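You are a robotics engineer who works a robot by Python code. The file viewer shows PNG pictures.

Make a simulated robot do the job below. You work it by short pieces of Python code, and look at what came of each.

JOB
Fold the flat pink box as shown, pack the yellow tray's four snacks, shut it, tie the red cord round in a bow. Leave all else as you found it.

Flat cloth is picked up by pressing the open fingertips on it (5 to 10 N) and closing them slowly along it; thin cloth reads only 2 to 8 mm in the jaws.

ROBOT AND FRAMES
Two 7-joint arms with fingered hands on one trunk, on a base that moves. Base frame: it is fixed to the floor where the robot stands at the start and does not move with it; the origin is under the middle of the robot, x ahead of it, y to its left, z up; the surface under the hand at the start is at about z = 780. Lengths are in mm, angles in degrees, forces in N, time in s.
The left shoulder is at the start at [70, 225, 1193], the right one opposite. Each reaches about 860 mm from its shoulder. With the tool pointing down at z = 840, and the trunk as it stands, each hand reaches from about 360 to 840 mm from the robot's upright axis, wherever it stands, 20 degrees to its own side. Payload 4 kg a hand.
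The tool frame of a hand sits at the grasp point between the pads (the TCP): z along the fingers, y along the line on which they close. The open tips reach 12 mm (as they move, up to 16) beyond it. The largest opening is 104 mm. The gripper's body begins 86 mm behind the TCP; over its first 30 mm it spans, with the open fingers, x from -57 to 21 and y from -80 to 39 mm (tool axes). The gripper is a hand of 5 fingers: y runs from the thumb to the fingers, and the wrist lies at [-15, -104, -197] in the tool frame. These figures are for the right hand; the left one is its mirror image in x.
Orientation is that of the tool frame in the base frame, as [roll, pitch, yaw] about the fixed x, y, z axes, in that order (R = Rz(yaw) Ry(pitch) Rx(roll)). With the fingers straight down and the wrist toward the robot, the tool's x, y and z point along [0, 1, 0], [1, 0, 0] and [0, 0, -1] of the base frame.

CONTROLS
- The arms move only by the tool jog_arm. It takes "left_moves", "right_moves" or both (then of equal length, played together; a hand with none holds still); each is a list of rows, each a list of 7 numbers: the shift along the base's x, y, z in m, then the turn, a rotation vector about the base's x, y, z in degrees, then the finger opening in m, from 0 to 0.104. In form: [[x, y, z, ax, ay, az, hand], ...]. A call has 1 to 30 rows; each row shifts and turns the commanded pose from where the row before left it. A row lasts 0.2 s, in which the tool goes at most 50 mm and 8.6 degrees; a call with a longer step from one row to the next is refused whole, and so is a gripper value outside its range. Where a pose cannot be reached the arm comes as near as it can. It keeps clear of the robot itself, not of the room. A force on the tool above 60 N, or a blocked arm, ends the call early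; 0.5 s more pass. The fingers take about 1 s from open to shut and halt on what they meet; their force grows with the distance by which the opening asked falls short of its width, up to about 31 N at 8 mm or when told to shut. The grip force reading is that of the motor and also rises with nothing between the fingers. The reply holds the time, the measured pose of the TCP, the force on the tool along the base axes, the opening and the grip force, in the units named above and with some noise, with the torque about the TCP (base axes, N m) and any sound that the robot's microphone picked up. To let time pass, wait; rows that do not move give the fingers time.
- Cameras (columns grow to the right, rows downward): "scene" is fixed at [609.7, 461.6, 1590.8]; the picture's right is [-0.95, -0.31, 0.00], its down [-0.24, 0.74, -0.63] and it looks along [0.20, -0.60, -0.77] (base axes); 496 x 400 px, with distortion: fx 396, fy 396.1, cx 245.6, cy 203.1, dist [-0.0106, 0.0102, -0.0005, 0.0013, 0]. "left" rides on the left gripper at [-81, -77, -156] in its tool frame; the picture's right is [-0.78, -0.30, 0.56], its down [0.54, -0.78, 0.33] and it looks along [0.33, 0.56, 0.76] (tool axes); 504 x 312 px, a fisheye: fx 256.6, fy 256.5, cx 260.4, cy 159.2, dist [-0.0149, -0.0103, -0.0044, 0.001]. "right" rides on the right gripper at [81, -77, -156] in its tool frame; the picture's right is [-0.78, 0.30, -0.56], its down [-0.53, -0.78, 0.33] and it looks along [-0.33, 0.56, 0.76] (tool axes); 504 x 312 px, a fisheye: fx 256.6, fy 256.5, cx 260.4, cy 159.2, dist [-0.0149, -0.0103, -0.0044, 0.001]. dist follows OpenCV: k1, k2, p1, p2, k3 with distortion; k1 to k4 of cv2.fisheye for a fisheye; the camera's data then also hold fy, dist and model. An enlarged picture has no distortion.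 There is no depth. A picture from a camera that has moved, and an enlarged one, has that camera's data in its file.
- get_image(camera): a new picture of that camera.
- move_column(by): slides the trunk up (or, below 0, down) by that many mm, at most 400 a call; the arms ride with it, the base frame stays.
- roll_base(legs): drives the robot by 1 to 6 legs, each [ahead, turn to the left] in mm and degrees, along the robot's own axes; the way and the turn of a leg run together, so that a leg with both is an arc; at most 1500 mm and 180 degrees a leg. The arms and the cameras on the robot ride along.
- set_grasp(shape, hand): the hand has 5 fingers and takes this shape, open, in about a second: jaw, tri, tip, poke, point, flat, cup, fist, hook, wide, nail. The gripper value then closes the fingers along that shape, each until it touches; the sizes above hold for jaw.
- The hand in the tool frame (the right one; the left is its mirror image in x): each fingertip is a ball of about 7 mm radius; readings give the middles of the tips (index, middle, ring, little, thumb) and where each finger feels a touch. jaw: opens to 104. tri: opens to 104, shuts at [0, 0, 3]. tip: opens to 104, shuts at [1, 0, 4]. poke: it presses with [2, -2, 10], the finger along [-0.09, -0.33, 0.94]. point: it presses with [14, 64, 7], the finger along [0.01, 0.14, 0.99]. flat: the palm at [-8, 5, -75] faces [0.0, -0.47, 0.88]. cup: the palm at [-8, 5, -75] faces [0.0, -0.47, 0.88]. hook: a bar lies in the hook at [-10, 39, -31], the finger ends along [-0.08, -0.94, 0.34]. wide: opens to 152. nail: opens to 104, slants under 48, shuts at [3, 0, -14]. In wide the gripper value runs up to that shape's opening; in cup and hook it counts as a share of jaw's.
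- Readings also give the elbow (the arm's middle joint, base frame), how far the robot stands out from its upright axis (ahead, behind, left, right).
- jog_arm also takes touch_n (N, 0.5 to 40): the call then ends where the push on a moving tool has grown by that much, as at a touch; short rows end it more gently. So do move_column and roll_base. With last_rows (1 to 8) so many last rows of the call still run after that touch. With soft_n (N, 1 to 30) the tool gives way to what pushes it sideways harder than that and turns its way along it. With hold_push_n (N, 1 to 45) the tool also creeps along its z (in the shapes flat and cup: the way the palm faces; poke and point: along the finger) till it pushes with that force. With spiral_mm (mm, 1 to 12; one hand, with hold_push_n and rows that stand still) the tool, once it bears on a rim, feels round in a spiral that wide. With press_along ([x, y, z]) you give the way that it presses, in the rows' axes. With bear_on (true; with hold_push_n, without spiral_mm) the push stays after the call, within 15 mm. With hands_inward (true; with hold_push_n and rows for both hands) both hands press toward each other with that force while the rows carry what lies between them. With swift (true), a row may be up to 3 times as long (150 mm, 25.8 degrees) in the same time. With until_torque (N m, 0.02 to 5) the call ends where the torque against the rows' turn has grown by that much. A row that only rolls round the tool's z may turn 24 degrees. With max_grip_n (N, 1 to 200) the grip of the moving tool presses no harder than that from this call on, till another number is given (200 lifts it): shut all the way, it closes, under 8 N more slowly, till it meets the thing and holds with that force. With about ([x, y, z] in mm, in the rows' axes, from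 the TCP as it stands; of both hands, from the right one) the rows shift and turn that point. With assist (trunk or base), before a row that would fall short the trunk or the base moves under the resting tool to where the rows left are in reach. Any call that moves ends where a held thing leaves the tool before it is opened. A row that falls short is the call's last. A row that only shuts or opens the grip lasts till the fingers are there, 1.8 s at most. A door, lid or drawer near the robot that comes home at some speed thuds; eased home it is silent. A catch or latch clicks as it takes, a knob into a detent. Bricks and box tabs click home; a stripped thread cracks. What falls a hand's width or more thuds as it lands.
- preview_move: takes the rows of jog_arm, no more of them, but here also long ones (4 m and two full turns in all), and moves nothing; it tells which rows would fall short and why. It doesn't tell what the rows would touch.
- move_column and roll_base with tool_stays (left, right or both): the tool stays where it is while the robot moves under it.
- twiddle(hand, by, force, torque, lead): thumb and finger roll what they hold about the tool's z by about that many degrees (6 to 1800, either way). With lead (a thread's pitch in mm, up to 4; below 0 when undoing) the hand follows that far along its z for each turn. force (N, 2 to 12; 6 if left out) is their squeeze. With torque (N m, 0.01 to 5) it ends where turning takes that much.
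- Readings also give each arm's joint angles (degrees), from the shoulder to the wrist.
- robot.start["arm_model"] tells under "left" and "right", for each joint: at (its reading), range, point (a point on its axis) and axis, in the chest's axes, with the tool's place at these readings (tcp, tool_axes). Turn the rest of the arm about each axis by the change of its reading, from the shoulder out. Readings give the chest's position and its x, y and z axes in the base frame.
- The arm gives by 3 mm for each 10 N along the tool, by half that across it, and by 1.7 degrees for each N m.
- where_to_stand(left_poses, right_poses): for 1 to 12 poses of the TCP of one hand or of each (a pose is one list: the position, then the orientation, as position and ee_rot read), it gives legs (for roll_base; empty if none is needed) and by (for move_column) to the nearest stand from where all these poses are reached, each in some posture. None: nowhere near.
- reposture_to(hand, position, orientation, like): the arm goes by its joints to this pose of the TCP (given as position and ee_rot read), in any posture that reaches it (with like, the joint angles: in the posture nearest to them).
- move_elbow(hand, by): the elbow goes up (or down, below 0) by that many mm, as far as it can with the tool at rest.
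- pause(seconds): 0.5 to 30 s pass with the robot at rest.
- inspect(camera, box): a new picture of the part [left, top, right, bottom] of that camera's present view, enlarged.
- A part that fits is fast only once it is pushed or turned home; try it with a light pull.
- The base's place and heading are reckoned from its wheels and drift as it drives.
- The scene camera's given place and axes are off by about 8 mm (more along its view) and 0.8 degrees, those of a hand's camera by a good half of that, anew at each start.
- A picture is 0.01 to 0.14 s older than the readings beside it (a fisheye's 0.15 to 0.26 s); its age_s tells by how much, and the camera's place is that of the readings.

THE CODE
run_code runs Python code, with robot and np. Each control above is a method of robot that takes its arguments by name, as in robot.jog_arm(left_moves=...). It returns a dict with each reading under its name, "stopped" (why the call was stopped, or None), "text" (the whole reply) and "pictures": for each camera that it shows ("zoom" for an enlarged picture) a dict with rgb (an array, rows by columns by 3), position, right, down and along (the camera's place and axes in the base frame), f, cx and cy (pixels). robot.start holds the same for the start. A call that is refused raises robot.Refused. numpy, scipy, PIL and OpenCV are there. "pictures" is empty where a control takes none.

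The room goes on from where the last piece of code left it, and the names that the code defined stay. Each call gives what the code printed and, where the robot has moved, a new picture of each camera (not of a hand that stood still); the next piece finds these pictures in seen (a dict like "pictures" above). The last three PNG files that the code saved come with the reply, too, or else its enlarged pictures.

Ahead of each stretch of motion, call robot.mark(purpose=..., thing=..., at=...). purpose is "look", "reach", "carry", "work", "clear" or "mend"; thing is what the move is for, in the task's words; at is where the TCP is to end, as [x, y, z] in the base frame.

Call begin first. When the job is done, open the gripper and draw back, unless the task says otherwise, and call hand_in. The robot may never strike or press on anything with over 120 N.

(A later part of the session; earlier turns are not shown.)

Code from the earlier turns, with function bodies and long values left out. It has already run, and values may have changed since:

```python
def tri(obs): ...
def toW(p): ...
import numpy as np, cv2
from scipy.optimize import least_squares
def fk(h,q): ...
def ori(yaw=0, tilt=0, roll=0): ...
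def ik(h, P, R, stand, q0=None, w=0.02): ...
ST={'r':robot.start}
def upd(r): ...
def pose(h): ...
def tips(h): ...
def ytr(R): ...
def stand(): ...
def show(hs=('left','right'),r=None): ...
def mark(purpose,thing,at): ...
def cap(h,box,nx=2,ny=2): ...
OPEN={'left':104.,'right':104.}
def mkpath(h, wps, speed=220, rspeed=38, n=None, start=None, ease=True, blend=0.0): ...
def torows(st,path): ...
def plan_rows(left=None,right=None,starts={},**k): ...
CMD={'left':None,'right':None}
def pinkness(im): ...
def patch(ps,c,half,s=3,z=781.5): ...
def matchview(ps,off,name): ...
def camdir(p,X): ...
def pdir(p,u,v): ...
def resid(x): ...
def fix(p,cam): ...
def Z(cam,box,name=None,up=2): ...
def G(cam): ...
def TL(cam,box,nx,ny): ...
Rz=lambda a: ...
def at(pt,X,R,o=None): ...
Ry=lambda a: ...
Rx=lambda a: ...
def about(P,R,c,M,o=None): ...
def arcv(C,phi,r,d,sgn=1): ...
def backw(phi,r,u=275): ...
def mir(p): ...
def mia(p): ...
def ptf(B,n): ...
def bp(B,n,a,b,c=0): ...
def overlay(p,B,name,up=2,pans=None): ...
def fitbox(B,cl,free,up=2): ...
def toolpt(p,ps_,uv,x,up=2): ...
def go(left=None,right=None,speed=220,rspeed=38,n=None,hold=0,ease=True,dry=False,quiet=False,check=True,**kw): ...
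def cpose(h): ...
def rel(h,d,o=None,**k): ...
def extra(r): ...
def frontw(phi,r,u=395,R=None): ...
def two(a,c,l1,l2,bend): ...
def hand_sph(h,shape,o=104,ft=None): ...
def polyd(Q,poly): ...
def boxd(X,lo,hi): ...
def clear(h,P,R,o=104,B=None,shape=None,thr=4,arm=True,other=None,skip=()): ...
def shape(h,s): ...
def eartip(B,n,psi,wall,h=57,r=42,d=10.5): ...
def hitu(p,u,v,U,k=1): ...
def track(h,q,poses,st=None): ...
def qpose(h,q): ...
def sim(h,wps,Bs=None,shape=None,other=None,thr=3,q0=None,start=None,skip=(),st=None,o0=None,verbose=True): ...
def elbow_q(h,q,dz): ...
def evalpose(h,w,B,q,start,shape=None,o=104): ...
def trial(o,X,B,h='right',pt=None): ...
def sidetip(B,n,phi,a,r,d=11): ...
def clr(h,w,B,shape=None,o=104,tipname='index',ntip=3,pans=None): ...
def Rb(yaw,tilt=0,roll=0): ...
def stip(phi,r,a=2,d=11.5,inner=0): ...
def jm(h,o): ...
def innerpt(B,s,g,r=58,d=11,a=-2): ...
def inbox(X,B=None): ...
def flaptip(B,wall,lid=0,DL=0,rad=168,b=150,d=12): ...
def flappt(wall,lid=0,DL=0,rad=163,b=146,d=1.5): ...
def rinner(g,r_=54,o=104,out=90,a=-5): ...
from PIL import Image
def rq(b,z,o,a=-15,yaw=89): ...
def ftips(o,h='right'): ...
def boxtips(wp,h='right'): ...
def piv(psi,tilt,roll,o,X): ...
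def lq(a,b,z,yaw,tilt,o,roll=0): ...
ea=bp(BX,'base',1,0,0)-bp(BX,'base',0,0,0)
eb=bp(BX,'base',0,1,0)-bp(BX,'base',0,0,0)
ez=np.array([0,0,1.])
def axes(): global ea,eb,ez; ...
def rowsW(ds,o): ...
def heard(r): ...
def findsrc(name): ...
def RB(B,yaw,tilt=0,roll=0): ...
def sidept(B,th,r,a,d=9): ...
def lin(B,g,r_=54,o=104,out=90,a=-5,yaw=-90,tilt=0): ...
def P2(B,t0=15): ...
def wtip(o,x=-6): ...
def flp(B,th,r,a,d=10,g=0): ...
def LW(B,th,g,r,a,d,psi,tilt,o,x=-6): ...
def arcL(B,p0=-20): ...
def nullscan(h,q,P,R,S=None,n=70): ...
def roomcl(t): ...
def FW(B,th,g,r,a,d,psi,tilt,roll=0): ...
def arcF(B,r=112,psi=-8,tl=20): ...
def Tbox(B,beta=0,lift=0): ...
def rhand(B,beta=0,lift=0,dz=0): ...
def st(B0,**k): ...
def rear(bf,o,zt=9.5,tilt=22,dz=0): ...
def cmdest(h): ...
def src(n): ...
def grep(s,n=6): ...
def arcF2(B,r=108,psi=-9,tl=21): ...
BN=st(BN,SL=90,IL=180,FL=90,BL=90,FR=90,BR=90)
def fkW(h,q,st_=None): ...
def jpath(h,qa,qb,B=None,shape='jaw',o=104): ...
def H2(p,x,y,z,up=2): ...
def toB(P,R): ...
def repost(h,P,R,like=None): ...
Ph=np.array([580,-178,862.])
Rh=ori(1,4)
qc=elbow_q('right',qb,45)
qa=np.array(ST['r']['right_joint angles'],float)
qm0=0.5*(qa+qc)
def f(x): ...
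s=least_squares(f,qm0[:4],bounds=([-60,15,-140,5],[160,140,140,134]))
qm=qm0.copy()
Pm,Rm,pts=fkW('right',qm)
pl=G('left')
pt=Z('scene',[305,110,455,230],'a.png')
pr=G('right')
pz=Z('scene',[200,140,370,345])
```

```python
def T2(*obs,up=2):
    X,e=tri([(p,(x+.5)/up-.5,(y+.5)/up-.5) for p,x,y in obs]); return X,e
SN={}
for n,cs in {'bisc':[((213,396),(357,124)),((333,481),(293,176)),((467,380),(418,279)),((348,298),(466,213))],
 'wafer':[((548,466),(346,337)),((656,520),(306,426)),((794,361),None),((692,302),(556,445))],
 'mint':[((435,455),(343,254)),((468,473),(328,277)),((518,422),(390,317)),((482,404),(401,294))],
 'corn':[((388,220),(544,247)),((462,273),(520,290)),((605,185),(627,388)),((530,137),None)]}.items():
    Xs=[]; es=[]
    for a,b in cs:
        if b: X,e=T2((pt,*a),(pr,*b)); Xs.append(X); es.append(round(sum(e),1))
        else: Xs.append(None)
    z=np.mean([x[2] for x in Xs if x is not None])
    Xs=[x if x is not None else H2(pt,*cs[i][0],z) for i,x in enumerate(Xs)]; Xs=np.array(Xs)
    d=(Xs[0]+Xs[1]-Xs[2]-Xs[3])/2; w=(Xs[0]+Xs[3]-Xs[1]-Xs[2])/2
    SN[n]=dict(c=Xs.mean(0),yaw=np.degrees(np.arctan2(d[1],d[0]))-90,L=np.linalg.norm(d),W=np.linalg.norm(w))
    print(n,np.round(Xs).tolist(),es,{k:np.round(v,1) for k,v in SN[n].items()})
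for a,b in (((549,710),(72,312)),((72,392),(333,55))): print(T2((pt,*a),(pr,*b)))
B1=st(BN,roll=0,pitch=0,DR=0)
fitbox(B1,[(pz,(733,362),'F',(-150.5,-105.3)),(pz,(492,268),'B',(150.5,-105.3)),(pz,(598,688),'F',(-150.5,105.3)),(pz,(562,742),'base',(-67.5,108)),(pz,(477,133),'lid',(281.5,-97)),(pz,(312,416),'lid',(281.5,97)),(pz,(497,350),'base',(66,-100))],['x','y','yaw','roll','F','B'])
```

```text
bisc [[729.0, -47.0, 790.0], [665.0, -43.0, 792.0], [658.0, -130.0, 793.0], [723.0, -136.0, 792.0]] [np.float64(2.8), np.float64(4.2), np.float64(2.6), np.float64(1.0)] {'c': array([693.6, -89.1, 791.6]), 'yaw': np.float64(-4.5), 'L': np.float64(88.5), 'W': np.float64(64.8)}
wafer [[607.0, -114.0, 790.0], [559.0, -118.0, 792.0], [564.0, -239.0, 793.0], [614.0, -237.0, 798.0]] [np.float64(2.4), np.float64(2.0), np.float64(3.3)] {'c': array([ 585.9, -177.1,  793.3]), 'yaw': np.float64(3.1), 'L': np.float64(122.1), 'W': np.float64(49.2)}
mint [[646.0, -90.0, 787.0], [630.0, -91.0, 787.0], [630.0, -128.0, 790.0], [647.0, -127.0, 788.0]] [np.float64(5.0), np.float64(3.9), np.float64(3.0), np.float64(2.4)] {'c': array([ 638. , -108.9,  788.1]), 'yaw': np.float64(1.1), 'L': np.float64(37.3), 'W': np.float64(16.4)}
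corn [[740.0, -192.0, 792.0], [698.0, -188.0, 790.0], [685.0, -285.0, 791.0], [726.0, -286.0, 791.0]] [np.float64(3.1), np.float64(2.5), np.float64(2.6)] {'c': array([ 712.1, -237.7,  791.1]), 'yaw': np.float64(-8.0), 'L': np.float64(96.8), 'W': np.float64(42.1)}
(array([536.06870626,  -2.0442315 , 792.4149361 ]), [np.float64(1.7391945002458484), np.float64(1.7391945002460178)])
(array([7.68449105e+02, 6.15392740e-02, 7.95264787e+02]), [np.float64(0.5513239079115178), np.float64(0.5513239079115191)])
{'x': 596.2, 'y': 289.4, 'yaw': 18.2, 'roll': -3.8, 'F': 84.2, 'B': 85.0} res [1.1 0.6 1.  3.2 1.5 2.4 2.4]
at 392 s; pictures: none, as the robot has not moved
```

```python
BN=st(BN,x=595,y=290,yaw=17.8,F=84.5,B=85,DR=0,DL=4); BX=BN; axes()
PL,RL=cmdest('left'); print(inbox(PL),ytr(RL))
la=(pose('left')[0]+4*ez,RB(BN,-92,9,-9),0)
lb=(pose('left')[0]+16*ez+1*eb,RB(BN,-91,6,-5),40)
lc=(bp(BN,'base',-18,108,112),RB(BN,-85,3,0),50)
ld=(bp(BN,'base',10,215,140),RB(BN,-45,0,0),56)
sim('left',[la,lb,lc,ld],BN,'jaw',thr=3,o0=8)
def sgrasp(n,o,z,tilt=0,dv=0):
    s=SN[n]; R=ori(s['yaw'],tilt); return at([-2,0,3],[s['c'][0]+dv,s['c'][1],z],R,o)
g=sgrasp('wafer',56,794,-3,2.5); print(g[0],np.round([g[0]+g[1]@t for t in ftips(56)]))
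sim('right',[(g[0]+25*ez,g[1],56),g],None,'jaw',skip=('thumb-tray','index-tray','middle-tray','ring-tray'))
for nm,o,a,b,z,tl in (('wafer',54,20,25,12,3),('wafer',54,24,25,12,12),('corn',48,-28,25,12,-22),('corn',48,-26,25,14,-15)):
    w=at([-2,0,3],bp(BN,'base',a,b,z),RB(BN,0,tl),o); print(nm,a,tl)
    sim('right',[(w[0]+120*ez,w[1],o),w],[None,BN],'jaw',thr=6)
```

```text
[-17.7 107.3   8.4] [-74.83057922  13.92866778 -12.67264818]
  0 [546 388 803] q [ 37  27 -22  64  81 -95 -77] el [247 463 971]  index-FL -3, middle-FL -2, thumb-FL 0, ring-BL -2, little-BL -1, index-SL -0, middle-SL 0, ring-SL 1, little-SL 2, thumb-SL -2, palm-SL 3, index-TL -0, little-TL -4, palm-TL -2, index-IL -8, middle-IL -7, ring-IL -7, little-IL -7, palm-IL 0
  1 [545 389 815] q [ 35  29 -21  72  79 -93 -73] el [234 469 968]  little-BL -4, little-SL -1, little-TL -6, index-IL -0, middle-IL -0, ring-IL 1, little-IL -10
  2 [545 387 895] q [ 35  33 -19  89  78 -94 -58] el [223 488 979]  little-BL 2, little-SL -0, little-TL -7, little-IL -6
  3 [539 498 923] q [ 29  42  -8  95  66 -85 -29] el [174 518 990]  upper-handle 29
[ 588.45427379 -175.06468705  796.9958886 ] [[ 623. -167.  791.]
 [ 624. -184.  791.]
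 [ 626. -201.  795.]
 [ 627. -216.  811.]
 [ 552. -177.  796.]]
  0 [ 588 -175  822] q [-10  43  -2 126  23 -79  37] el [ 259 -384  952]  
  1 [ 588 -175  797] q [-11  41  -3 123  20 -75  37] el [ 251 -379  947]  
wafer 20 3
  0 [606 322 918] q [ 44 -17 -47  77  -7 -91  46] el [409   5 982]  
  1 [606 322 798] q [ 37 -15 -51  66 -11 -75  53] el [385 -13 952]  index-base 6, middle-base 5, thumb-base 3, index-B -1, middle-B -10, ring-B -9, middle-lid 5
wafer 24 12
  0 [609 323 918] q [ 40 -16 -50  82 -16 -86  48] el [396  -7 963]  
  1 [609 323 798] q [ 33 -13 -54  70 -21 -71  57] el [373 -26 937]  thumb-table 1, thumb-base -2, index-B 1, middle-B -9, ring-B -5
corn -28 -22
  0 [561 307 918] q [  54  -18  -45   67   17 -105   48] el [ 437   18 1025]  
  1 [561 307 798] q [ 46 -17 -50  57  14 -89  48] el [414   6 988]  index-table -4, middle-table -5, ring-table -2, index-base -7, middle-base -7, ring-base -5, thumb-F 5
corn -26 -15
  0 [563 308 920] q [  48  -19  -43   73    5 -105   45] el [ 416   19 1002]  
  1 [563 308 800] q [ 40 -17 -47  64   3 -88  47] el [393   0 966]  index-table 1, middle-table 1, ring-table 4, index-base -2, middle-base -2, ring-base 1, thumb-F 6
at 392 s; pictures: none, as the robot has not moved
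```

```python
pv=bp(BN,'base',-17,106,0); dyaw=-9
c=np.array([BN['x'],BN['y'],783]); c2=pv+Rz(dyaw)@(c-pv)
B2=st(BN,x=c2[0],y=c2[1],yaw=BN['yaw']+dyaw); print(np.round(c2),[np.round(bp(B2,'base',a,b)) for a in(-68,68) for b in(-109,109)])
PLm=pose('left')[0]
la=(PLm+5*ez,RB(B2,-92,9,-9),0)
lb=(PLm+18*ez+1*eb,RB(B2,-91,6,-5),44)
lc=(bp(B2,'base',-20,106,112),RB(B2,-84,4,0),60)
ld=(bp(B2,'base',10,215,140),RB(B2,-40,0,0),56)
sim('left',[la,lb,lc,ld],None,'jaw',thr=3,o0=8)
qr=np.array(ST['r']['right_joint angles'],float)
for nm,o,a,b,z,tl,ps in (('wafer',52,3,60,22,20,90),('bisc',72,2,0,22,14,88),('corn',46,0,33,36,16,80)):
    w=at([-2,0,3],bp(B2,'base',a,b,z),RB(B2,ps,tl),o); print(nm,np.round(boxtips(w)[[0,4],2]))
    sim('right',[(np.array([560,0,920.]),ori(55,8),o),(w[0]+105*ez,w[1],o),w],[None,None,B2],'jaw',thr=6)
```

```text
[579. 284. 783.] [array([529., 165., 783.]), array([496., 381., 783.]), array([663., 186., 783.]), array([630., 402., 783.])]
  0 [546 388 804] q [  42   26  -25   58   81 -100  -85] el [269 458 983]  
  1 [545 389 817] q [ 39  28 -24  67  80 -98 -81] el [254 466 979]  
  2 [543 385 895] q [ 38  32 -20  85  81 -98 -66] el [235 485 984]  
  3 [556 498 923] q [ 34  40 -10  90  66 -86 -34] el [195 515 995]  
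wafer [32. 11.]
  0 [560   0 920] q [ 15  44 -21 132  48 -73   8] el [ 357 -358  967]  
  1 [571 342 913] q [ 47  -1 -45  73  68 -62 -41] el [458 -78 983]  
  2 [571 342 808] q [ 41  -3 -46  61  71 -54 -57] el [431 -72 958]  thumb-base 4, index-FL 6, middle-BL -4, ring-BL -1, middle-SL -2, ring-SL 1, middle-TL -1, ring-TL 1, index-IL -2, middle-IL -10, ring-IL -8
bisc [31. 12.]
  0 [560   0 920] q [ 15  44 -21 132  48 -73   8] el [ 357 -358  967]  
  1 [580 283 913] q [ 46   6 -45  83  65 -69 -34] el [ 465 -118  979]  
  2 [580 283 808] q [ 40   5 -47  72  66 -59 -47] el [ 436 -118  950]  thumb-base 5
corn [43. 28.]
  0 [560   0 920] q [ 15  44 -21 132  48 -73   8] el [ 357 -358  967]  
  1 [572 315 927] q [ 46   3 -46  85  56 -65 -22] el [ 458 -100  975]  
  2 [572 315 822] q [ 38   3 -48  75  57 -54 -34] el [ 428 -106  945]
at 392 s; pictures: none, as the robot has not moved
```

```python
g=sgrasp('wafer',57,794,-2,2.5)
mark('reach','cocoa wafer',g[0])
CMD['left']=cmdest('left'); CMD['right']=None; OPEN['right']=104
r=go(left=[la],right=[(g[0]+24*ez,g[1],57)],speed=60,rspeed=10)
CMD['left']=None
r=go(left=[lb,lc,ld],speed=130,rspeed=35)
pz=Z('scene',[200,140,370,345]); overlay(pz,B2,'c.png')
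prz=Z('right',[150,100,350,280],'b.png')
```

```text
>>  left_touch: [[-6.5, 6.5, 2.5], -, -, -, [-1.8, -4.8, 2.9]]
L [541.3 390.1 802. ] ytr [-82.8   8.3  -9.6] F [ 0.5  0.5 -0.3] w 8.6 g 7.2 el [266 461 979] q [  41   26  -25   59   81 -100  -83]
R [ 589.5 -177.5  820.8] ytr [ 3.2 -1.8 -0.3] F [-0.4  0.6  0.3] w 57.3 g 0.0 el [ 252 -384  954] q [-11  43   0 127  22 -77  37]
L [556.5 498.  923.5] ytr [-31.5  -0.2  -0.1] F [ 0.5  0.3 -0.5] w 56.9 g 0.0 el [194 521 994] q [ 34  40 -10  90  67 -86 -34]
at 397 s; pictures: scene, right, left, c.png, b.png
```

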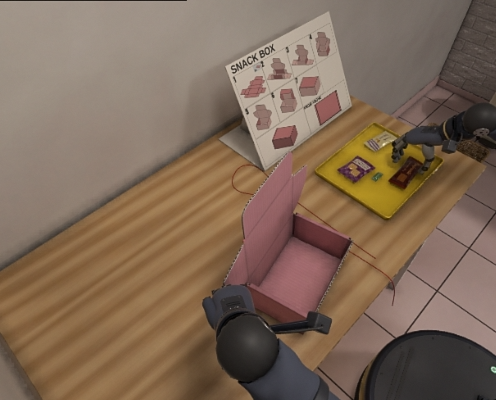

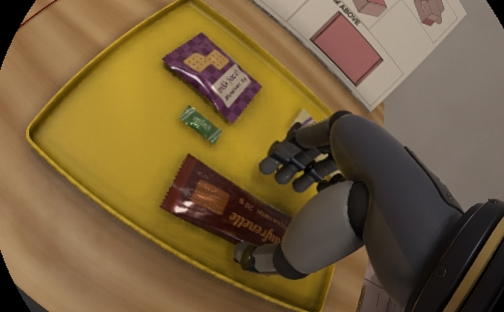

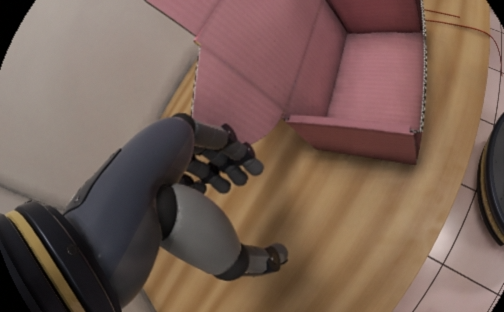

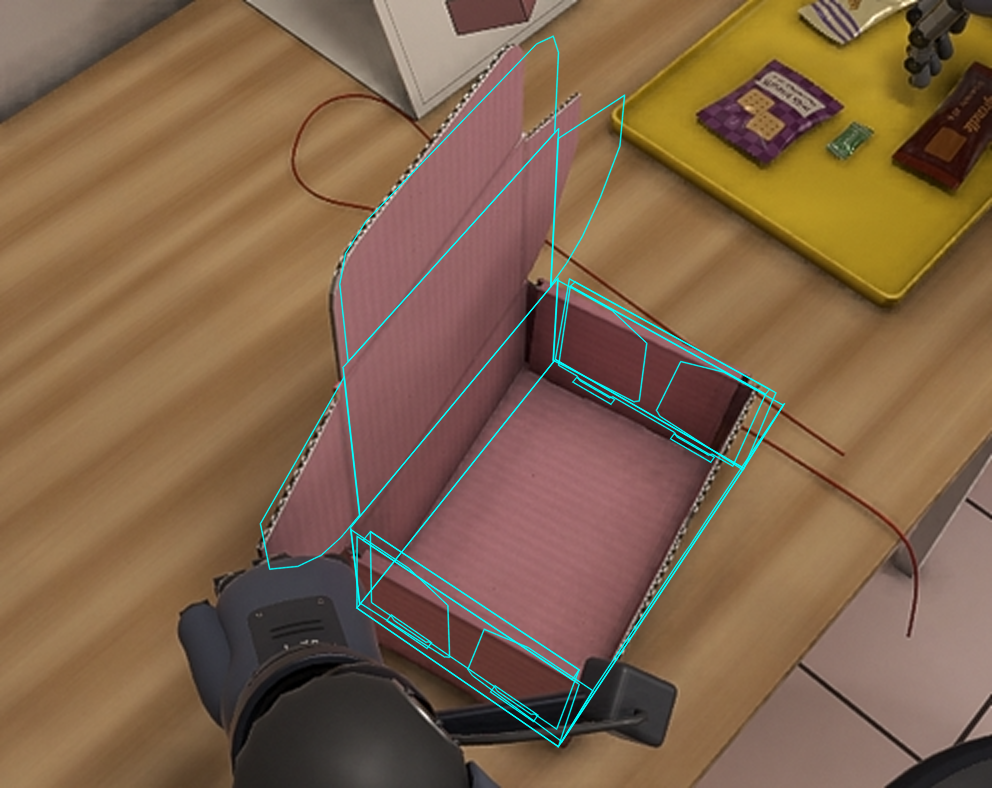

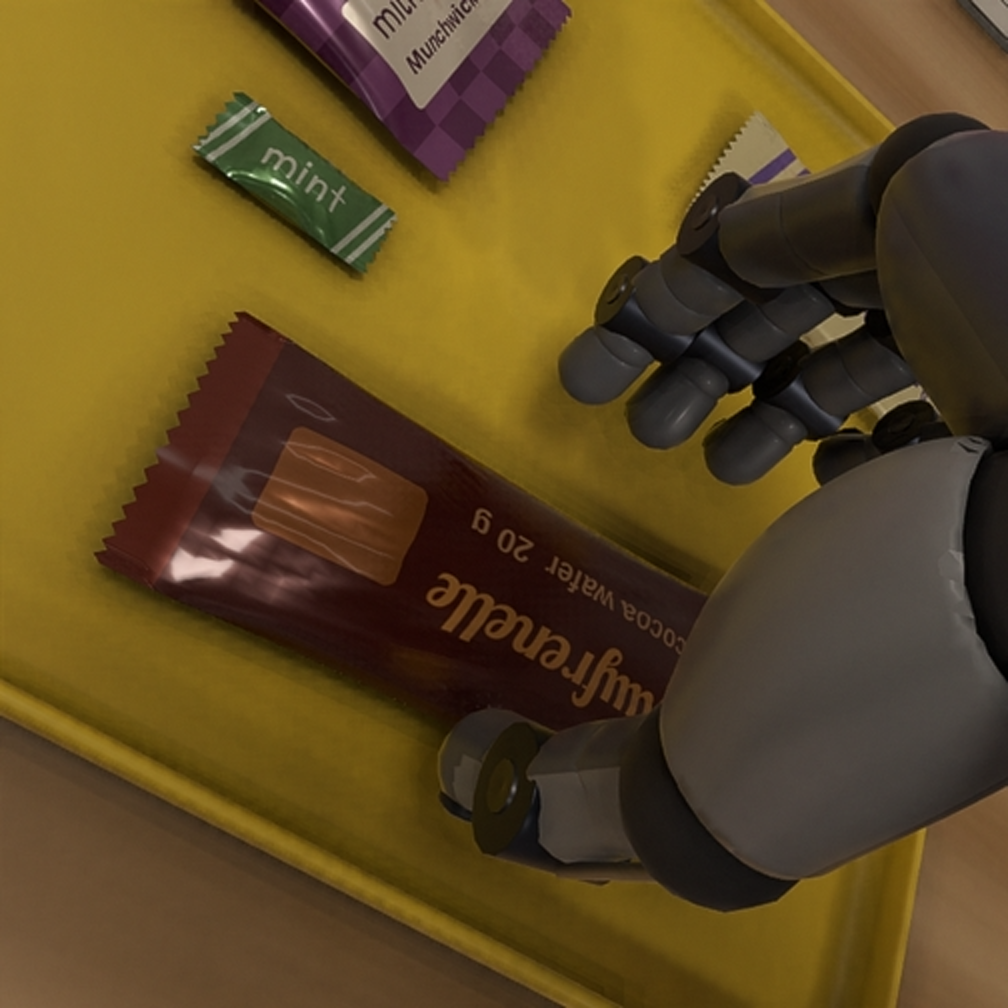

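```python
r=go(right=[(g[0]-1*ez,g[1],57)],speed=50,touch_n=3)
r=upd(robot.jog_arm(right_moves=rowsW([(0,-0,0)],20),max_grip_n=5)); extra(r); OPEN['right']=20; CMD['right']=None; show(('right',))
mark('carry','cocoa wafer',bp(B2,'base',0,50,25))
r=rel('right',(0,5,45),speed=100)
prz=Z('right',[140,90,360,290],'b.png')
plz=Z('left',[170,0,450,180],'a.png')
```

```text
>>  right_touch: [-, [-8.2, 35.0, 12.2], -, -, -]
R [ 589.5 -175.   797.2] ytr [ 3.1 -2.2  0.2] F [ 0.3 -0.3  1.2] w 57.2 g 0.0 el [ 246 -379  947] q [-13  41  -2 124  20 -74  37]
  >>  Lmean [ 0.05  0.   -0.06] | Rmean [0.37 0.   0.68]
R [ 589.6 -174.8  797. ] ytr [ 3.2 -2.2  0.1] F [-0.3 -0.3 -0.9] w 23.5 g 5.3 el [ 246 -379  947] q [-12  41  -2 124  20 -74  37]
R [ 587.2 -170.   841.5] ytr [ 3.2 -2.2  0.1] F [ 0.2 -0.7 -0.7] w 18.1 g 0.6 el [ 262 -382  950] q [ -9  43   0 129  24 -82  38]
at 401 s; pictures: scene, right, b.png, a.png
```

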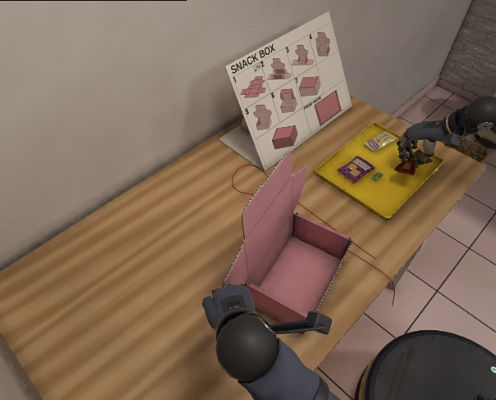

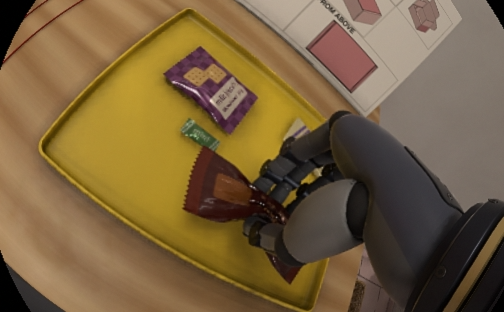

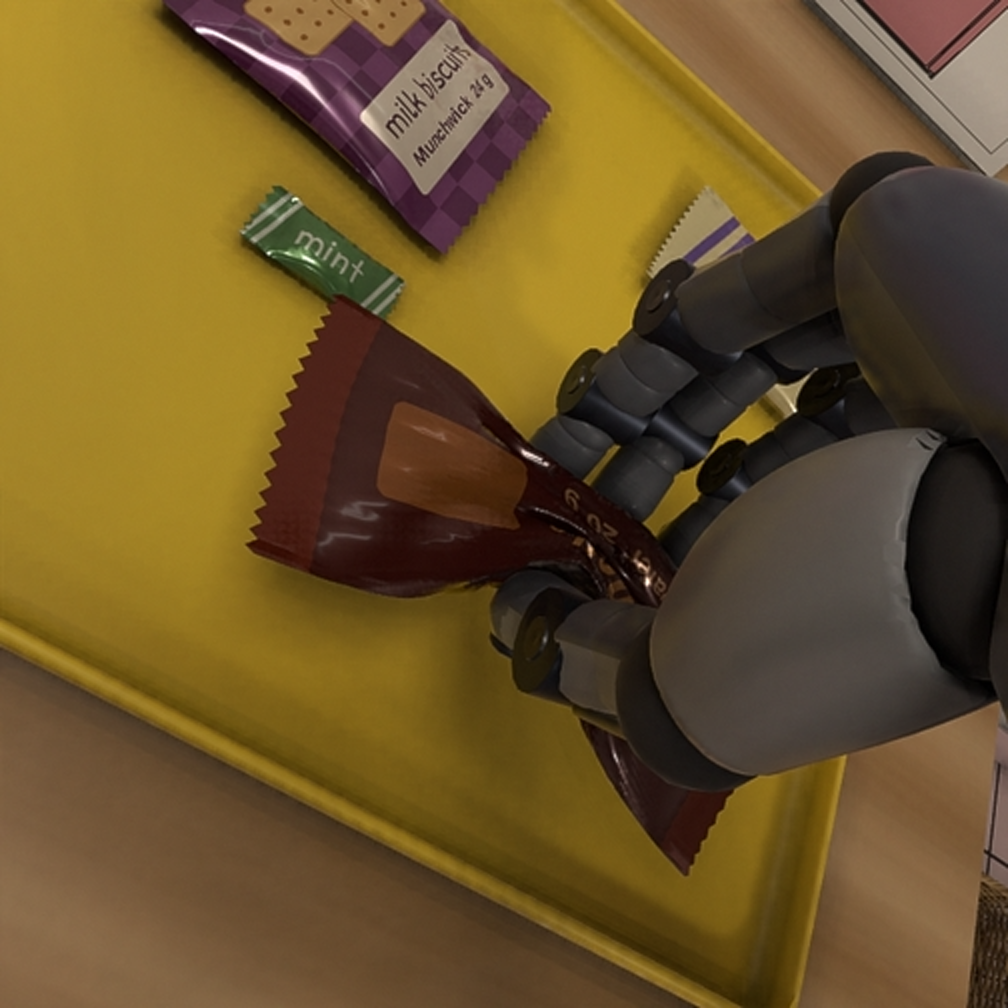

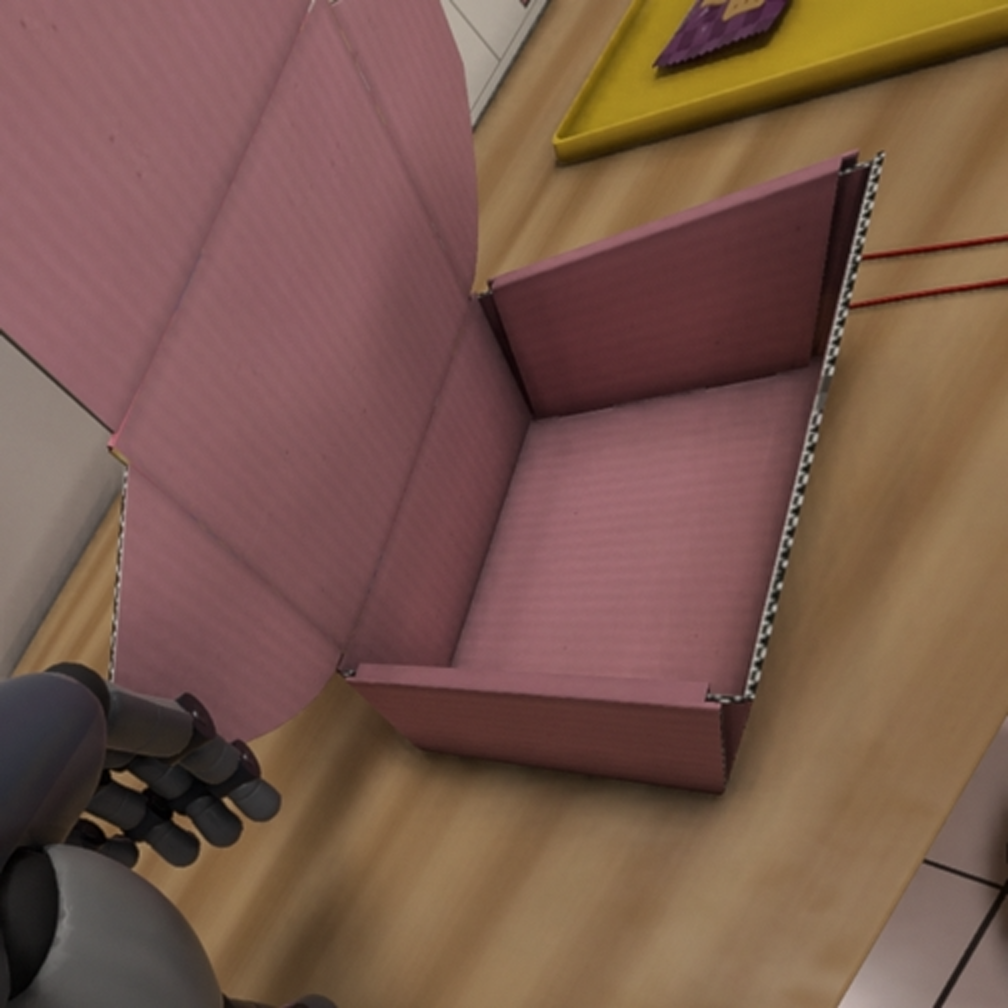

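```python
B1=st(B2,roll=0)
fitbox(B1,[(plz,(882,153),'F',(-150.5,-105.3)),(plz,(752,698),'F',(-150.5,105.3)),(plz,(723,792),'base',(-67.5,108)),(plz,(340,665),'B',(150.5,105.3)),(plz,(113,440),'lid',(281.5,97)),(plz,(533,418),'base',(66,-100)),(plz,(480,295),'B',(150.5,-105.3)),
 (pz,(756,385),'F',(-150.5,-105.3)),(pz,(528,282),'B',(150.5,-105.3)),(pz,(565,745),'base',(-67.5,108)),(pz,(523,140),'lid',(281.5,-97)),(pz,(527,368),'base',(66,-100))],['x','y','yaw','F','B','lid'])
BN=B1; BX=BN; axes()
w=at([-2,0,3],bp(BN,'base',2,46,21),RB(BN,89,18),20)
via=(np.array([560,20,925.]),ori(58,8),20); top=(w[0]+100*ez-25*eb,w[1],20)
wo=(w[0]+4*ez,w[1],52)
sim('right',[via,top,w,wo],[BN,BN,BN,BN],'jaw',thr=5,other=(*pose('left'),56,'jaw'))
```

```text
{'x': 583.6, 'y': 289.0, 'yaw': 14.0, 'F': 86.1, 'B': 86.2, 'lid': -1.1} res [2.  1.4 1.4 2.5 2.  1.3 3.9 1.1 1.5 1.9 4.8 2.7]
  0 [560  20 925] q [ 18  40 -22 131  49 -76   5] el [ 370 -336  956]  
  1 [579 309 907] q [ 47   2 -43  74  71 -68 -46] el [464 -94 980]  
  2 [573 333 807] q [ 43  -3 -45  59  72 -59 -60] el [437 -69 962]  
  3 [573 333 811] q [ 43  -3 -45  60  72 -59 -59] el [438 -69 963]  middle-IL 1, ring-IL 5
at 401 s; pictures: none, as the robot has not moved
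```

```python
PR,RR=pose('right')
for c in [(338,296),(247,545),(688,873)]: print(np.round((H2(prz,*c,PR[2]-4)-PR)@RR,1))
top=(w[0]+88*ez-12*eb,w[1],20)
r=go(right=[via,top],speed=240,rspeed=42)
pr=G('right'); overlay(pr,BN,'b.png')
plz=Z('left',[230,0,450,160],'a.png')
```

```text
[58.3 17.5  3.4]
[ 51.  -28.9   5.2]
[-49.  -43.2   5.6]
R [575.6 320.8 895.8] ytr [ 1.029e+02  1.800e+01 -1.000e-01] F [-0.1 -0.2 -0.8] w 18.0 g 0.3 el [469 -91 984] q [ 48   2 -47  72  73 -64 -46]
at 405 s; pictures: scene, right, b.png, a.png
```

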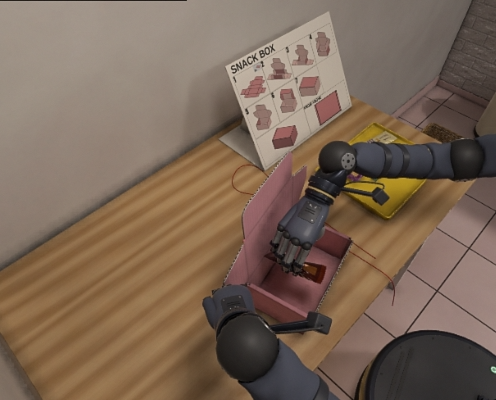

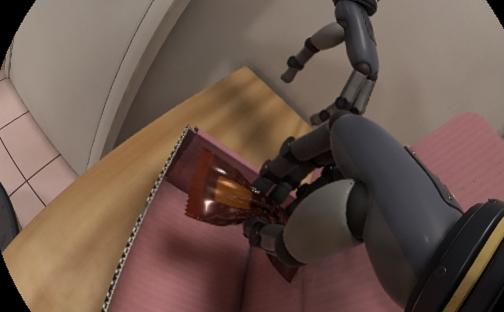

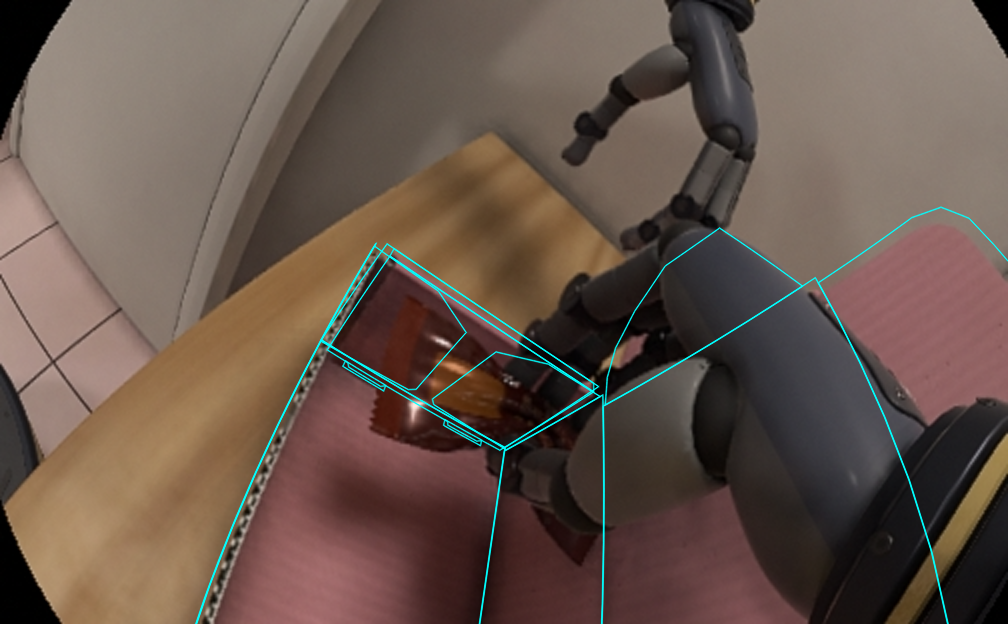

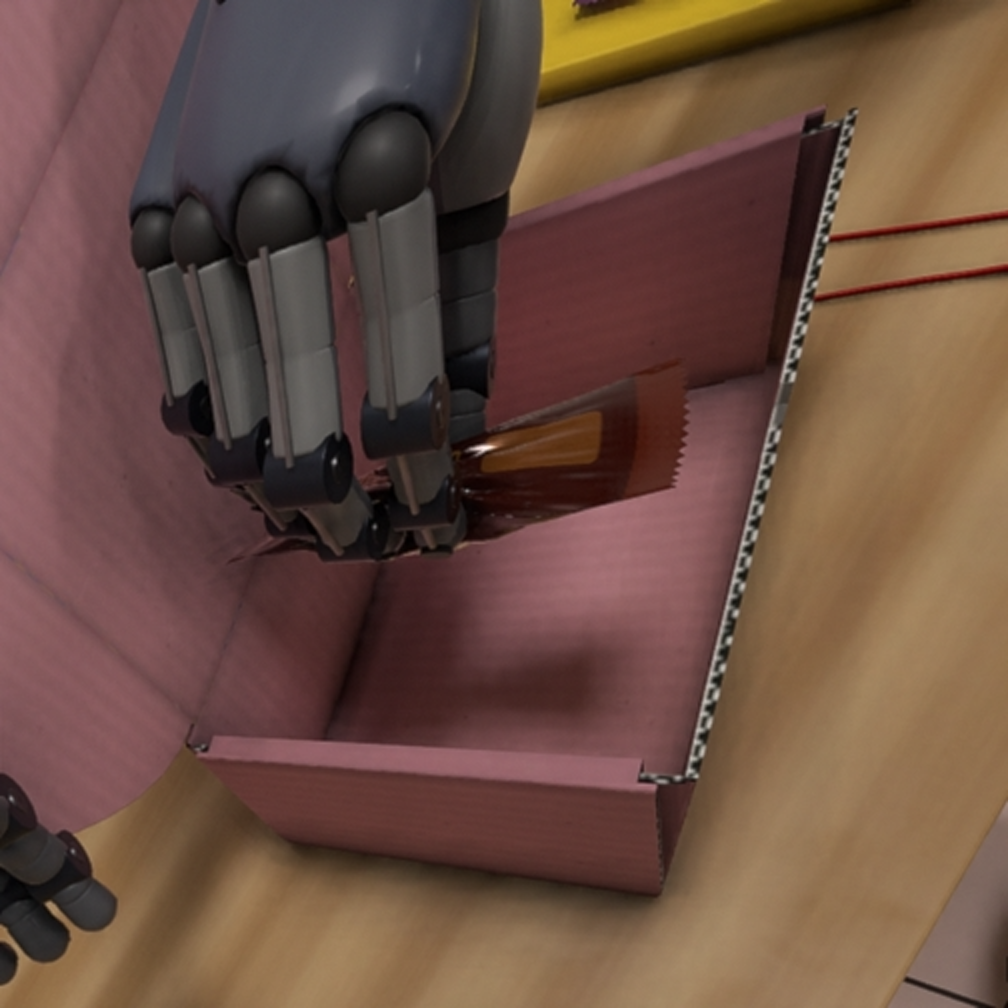

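```python
w=at([-2,0,3],bp(BN,'base',1,44,19),RB(BN,89,17),20)
r=go(right=[w],speed=110)
mark('clear','cocoa wafer',w[0]+100*ez)
r=go(right=[(w[0]+3*ez,w[1],52)],n=3,hold=1,quiet=True)
gb=sgrasp('bisc',80,795,0)
mark('reach','milk biscuits',gb[0])
top=(w[0]+105*ez-20*eb,RB(BN,84,14),60); via=(np.array([580,60,915.]),ori(60,6),76)
pre=(gb[0]+26*ez,gb[1],80)
sim('right',[top,via,(np.array([660,-70,865.]),ori(8,0),80),pre],BN,'jaw',thr=5)
r=go(right=[top,via,(np.array([660,-70,865.]),ori(8,0),80),pre],speed=240,rspeed=42)
plz=Z('left',[230,0,450,160],'a.png')
prz=Z('right',[140,90,360,290],'b.png')
```

```text
R [571.7 330.5 805. ] ytr [ 1.029e+02  1.690e+01 -1.000e-01] F [-1.1 -0.3  0.4] w 18.0 g 0.5 el [446 -76 964] q [ 44  -2 -48  60  73 -58 -58]
  0 [577 311 910] q [ 49   3 -48  78  66 -66 -35] el [472 -97 988]  middle-IL 4
  1 [580  60 915] q [ 29  37 -34 123  48 -75   7] el [ 410 -308  966]  
  2 [660 -70 865] q [ 20  38 -24 117  21 -86  41] el [ 376 -325  952]  
  3 [694 -87 824] q [ 20  34 -25 107  13 -84  49] el [ 376 -304  939]  
R [694.7 -89.3 825.4] ytr [-4.7 -0.1 -0.2] F [ 0.5  0.8 -0.4] w 81.3 g 0.0 el [ 381 -311  944] q [ 20  36 -26 108  13 -84  50]
at 412 s; pictures: scene, right, a.png, b.png
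```

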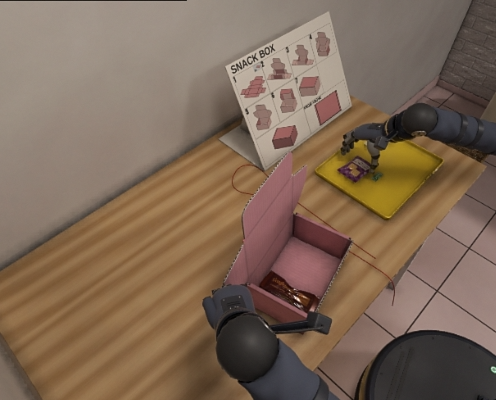

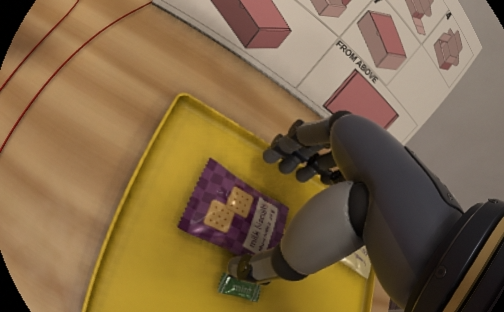

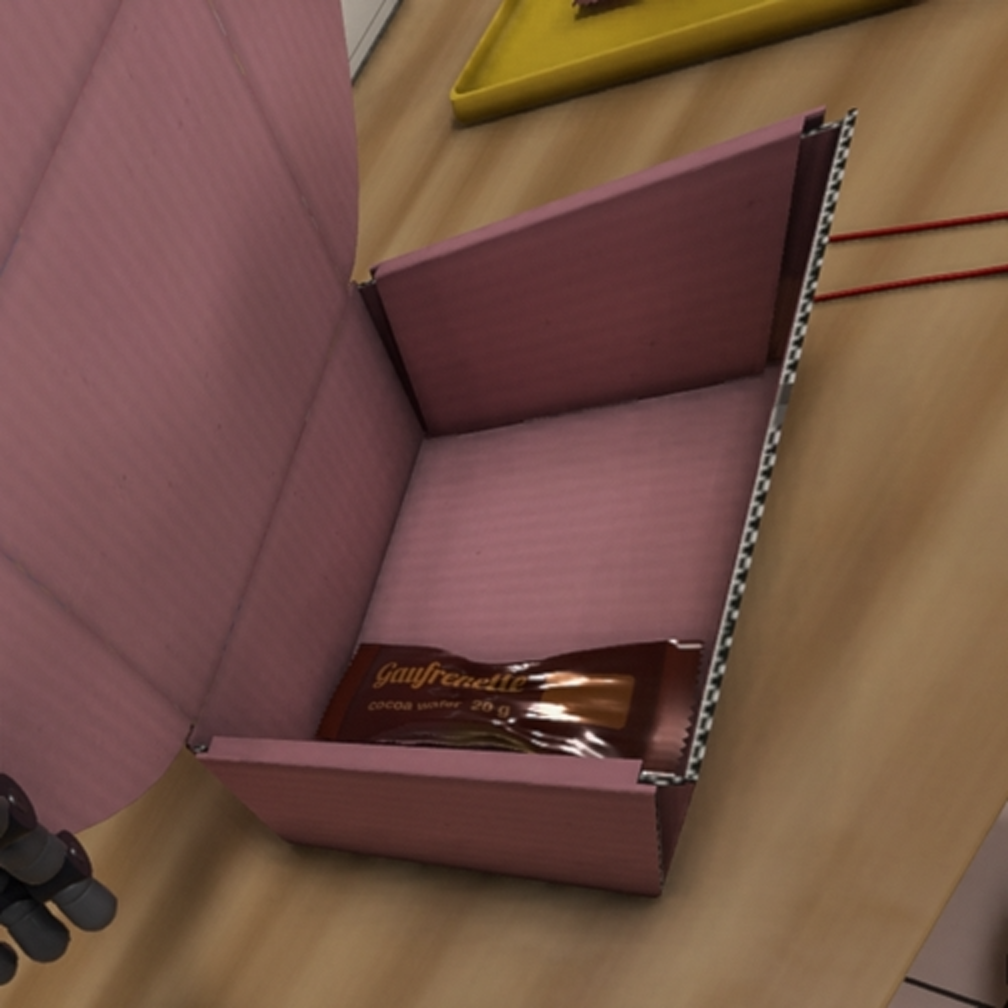

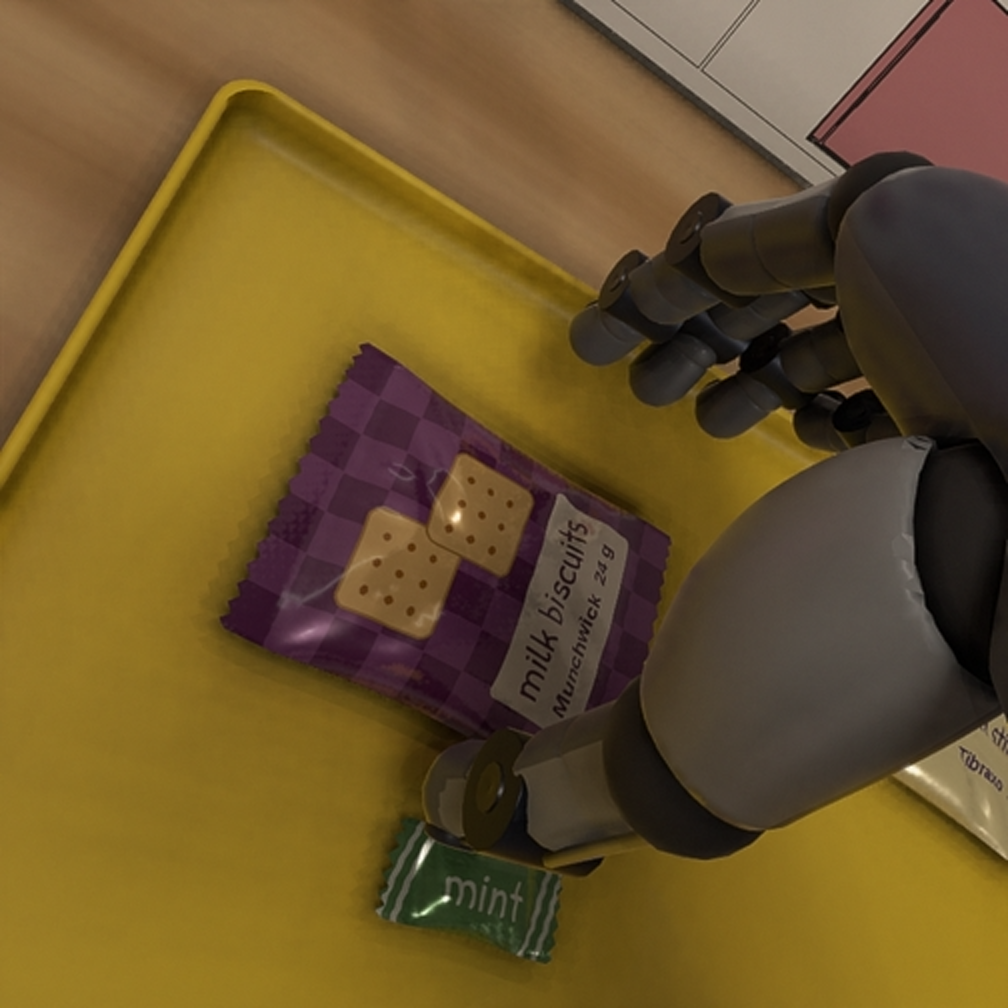

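```python
gb=sgrasp('bisc',73,794,0,1.5)
r=go(right=[gb],speed=60)
r=go(right=[(gb[0],gb[1],46)],n=3,hold=2,max_grip_n=4)
mark('carry','milk biscuits',bp(BN,'base',0,-12,22))
r=rel('right',(-8,12,45),speed=120)
prz=Z('right',[140,90,360,290],'b.png')
```

```text
R [694.9 -85.1 796.1] ytr [-4.7  0.2  0.1] F [ 0.3 -0.3  0.5] w 73.2 g 0.1 el [ 368 -308  937] q [ 18  34 -27 104  11 -79  51]
  >>  right_touch: [-, [-9.1, 27.6, 11.6], -, -, -] | Lmean [0.22 0.02 0.01] | Rmean [0.28 0.25 0.62]
R [694.8 -88.2 797.2] ytr [-4.3 -0.   0.5] F [-0.3  0.1 -0.6] w 44.7 g 0.9 el [ 371 -312  935] q [ 18  35 -27 104  12 -79  50]
R [688.1 -75.6 841. ] ytr [-4.2 -0.2  0.1] F [-1.1  0.5  0. ] w 42.4 g 0.3 el [ 383 -302  939] q [ 22  34 -26 110  13 -88  50]
at 416 s; pictures: scene, right, b.png
```

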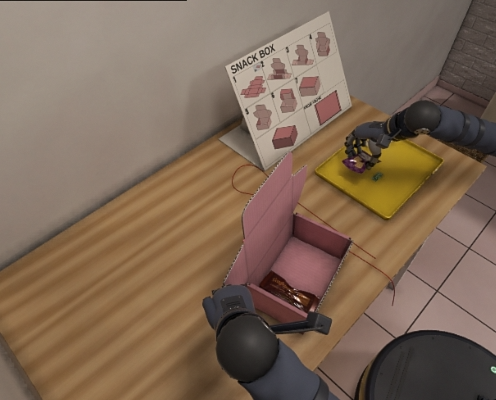

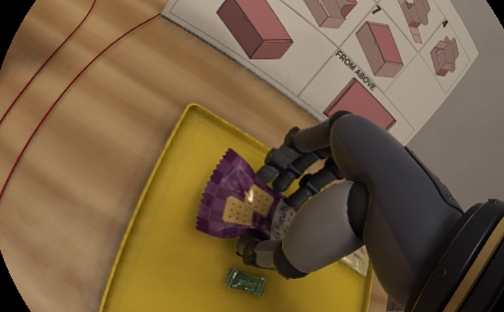

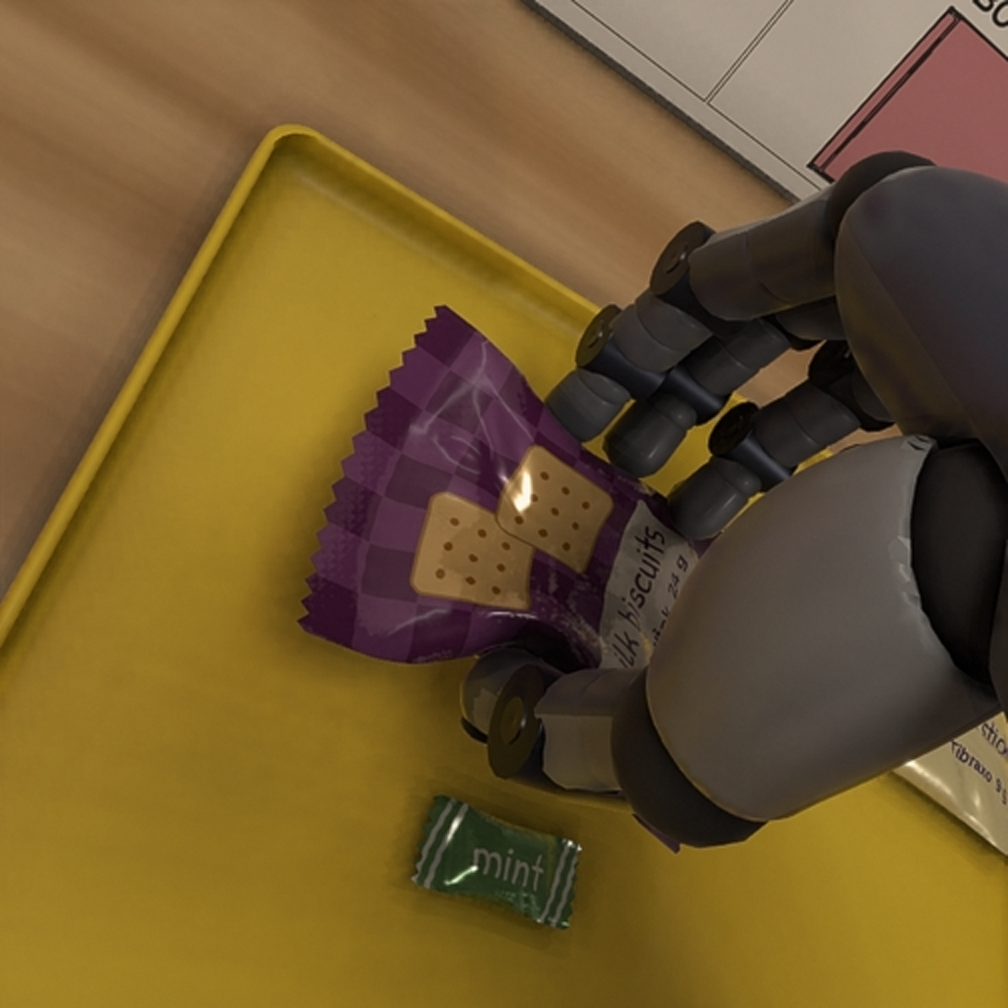

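```python
w=at([-2,0,3],bp(BN,'base',6,-16,17),RB(BN,86,9),46)
via=(np.array([590,70,918.]),ori(58,6),46); top=(w[0]+96*ez-16*eb-6*ea,RB(BN,82,9),46)
wo=(w[0]+3*ez,w[1],70)
sim('right',[via,top,w,wo],BN,'jaw',thr=5)
r=go(right=[via,top,w],speed=200,rspeed=42)
mark('clear','milk biscuits',w[0]+100*ez)
r=go(right=[wo],n=3,hold=1,quiet=True)
gc=sgrasp('corn',56,794,0)
mark('reach','corn stick',gc[0])
top=(w[0]+110*ez-14*eb-8*ea,RB(BN,80,8),66); via=(np.array([585,50,918.]),ori(55,6),60)
pre=(gc[0]+26*ez,gc[1],56); v2=(np.array([675,-190,868.]),ori(2,0),56)
sim('right',[top,via,v2,pre],BN,'jaw',thr=5)
r=go(right=[top,via,v2,pre],speed=240,rspeed=42)
plz=Z('left',[230,0,450,160],'a.png')
prz=Z('right',[140,90,360,290],'b.png')
```

```text
0 [590  70 918] q [ 31  36 -36 121  46 -76  10] el [ 421 -299  969]  
  1 [589 257 899] q [ 49  11 -49  84  67 -70 -32] el [ 479 -137  988]  
  2 [591 274 803] q [ 45   6 -51  68  69 -62 -48] el [ 458 -114  968]  
  3 [591 274 806] q [ 45   6 -51  68  69 -62 -48] el [ 459 -114  969]  
R [590.3 275.5 800.6] ytr [100.5   9.1   0.3] F [-0.5  1.1  0.2] w 42.0 g 0.9 el [ 458 -112  969] q [ 45   5 -51  68  69 -62 -49]
  0 [587 259 913] q [ 50  10 -49  86  64 -71 -27] el [ 483 -135  993]  
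  1 [585  50 918] q [ 29  40 -34 125  45 -75  13] el [ 411 -319  974]  
  2 [ 675 -190  868] q [  9  55 -12 116  33 -75  42] el [ 340 -408 1008]  
  3 [ 712 -236  823] q [  9  52 -13 103  28 -70  45] el [ 341 -395  993]  
R [ 713.5 -237.8  822.4] ytr [-7.9 -0.2 -0.3] F [ 0.5 -0.1  0.6] w 55.6 g 0.0 el [ 340 -396  994] q [  9  52 -13 103  28 -70  45]
at 424 s; pictures: scene, right, a.png, b.png
```

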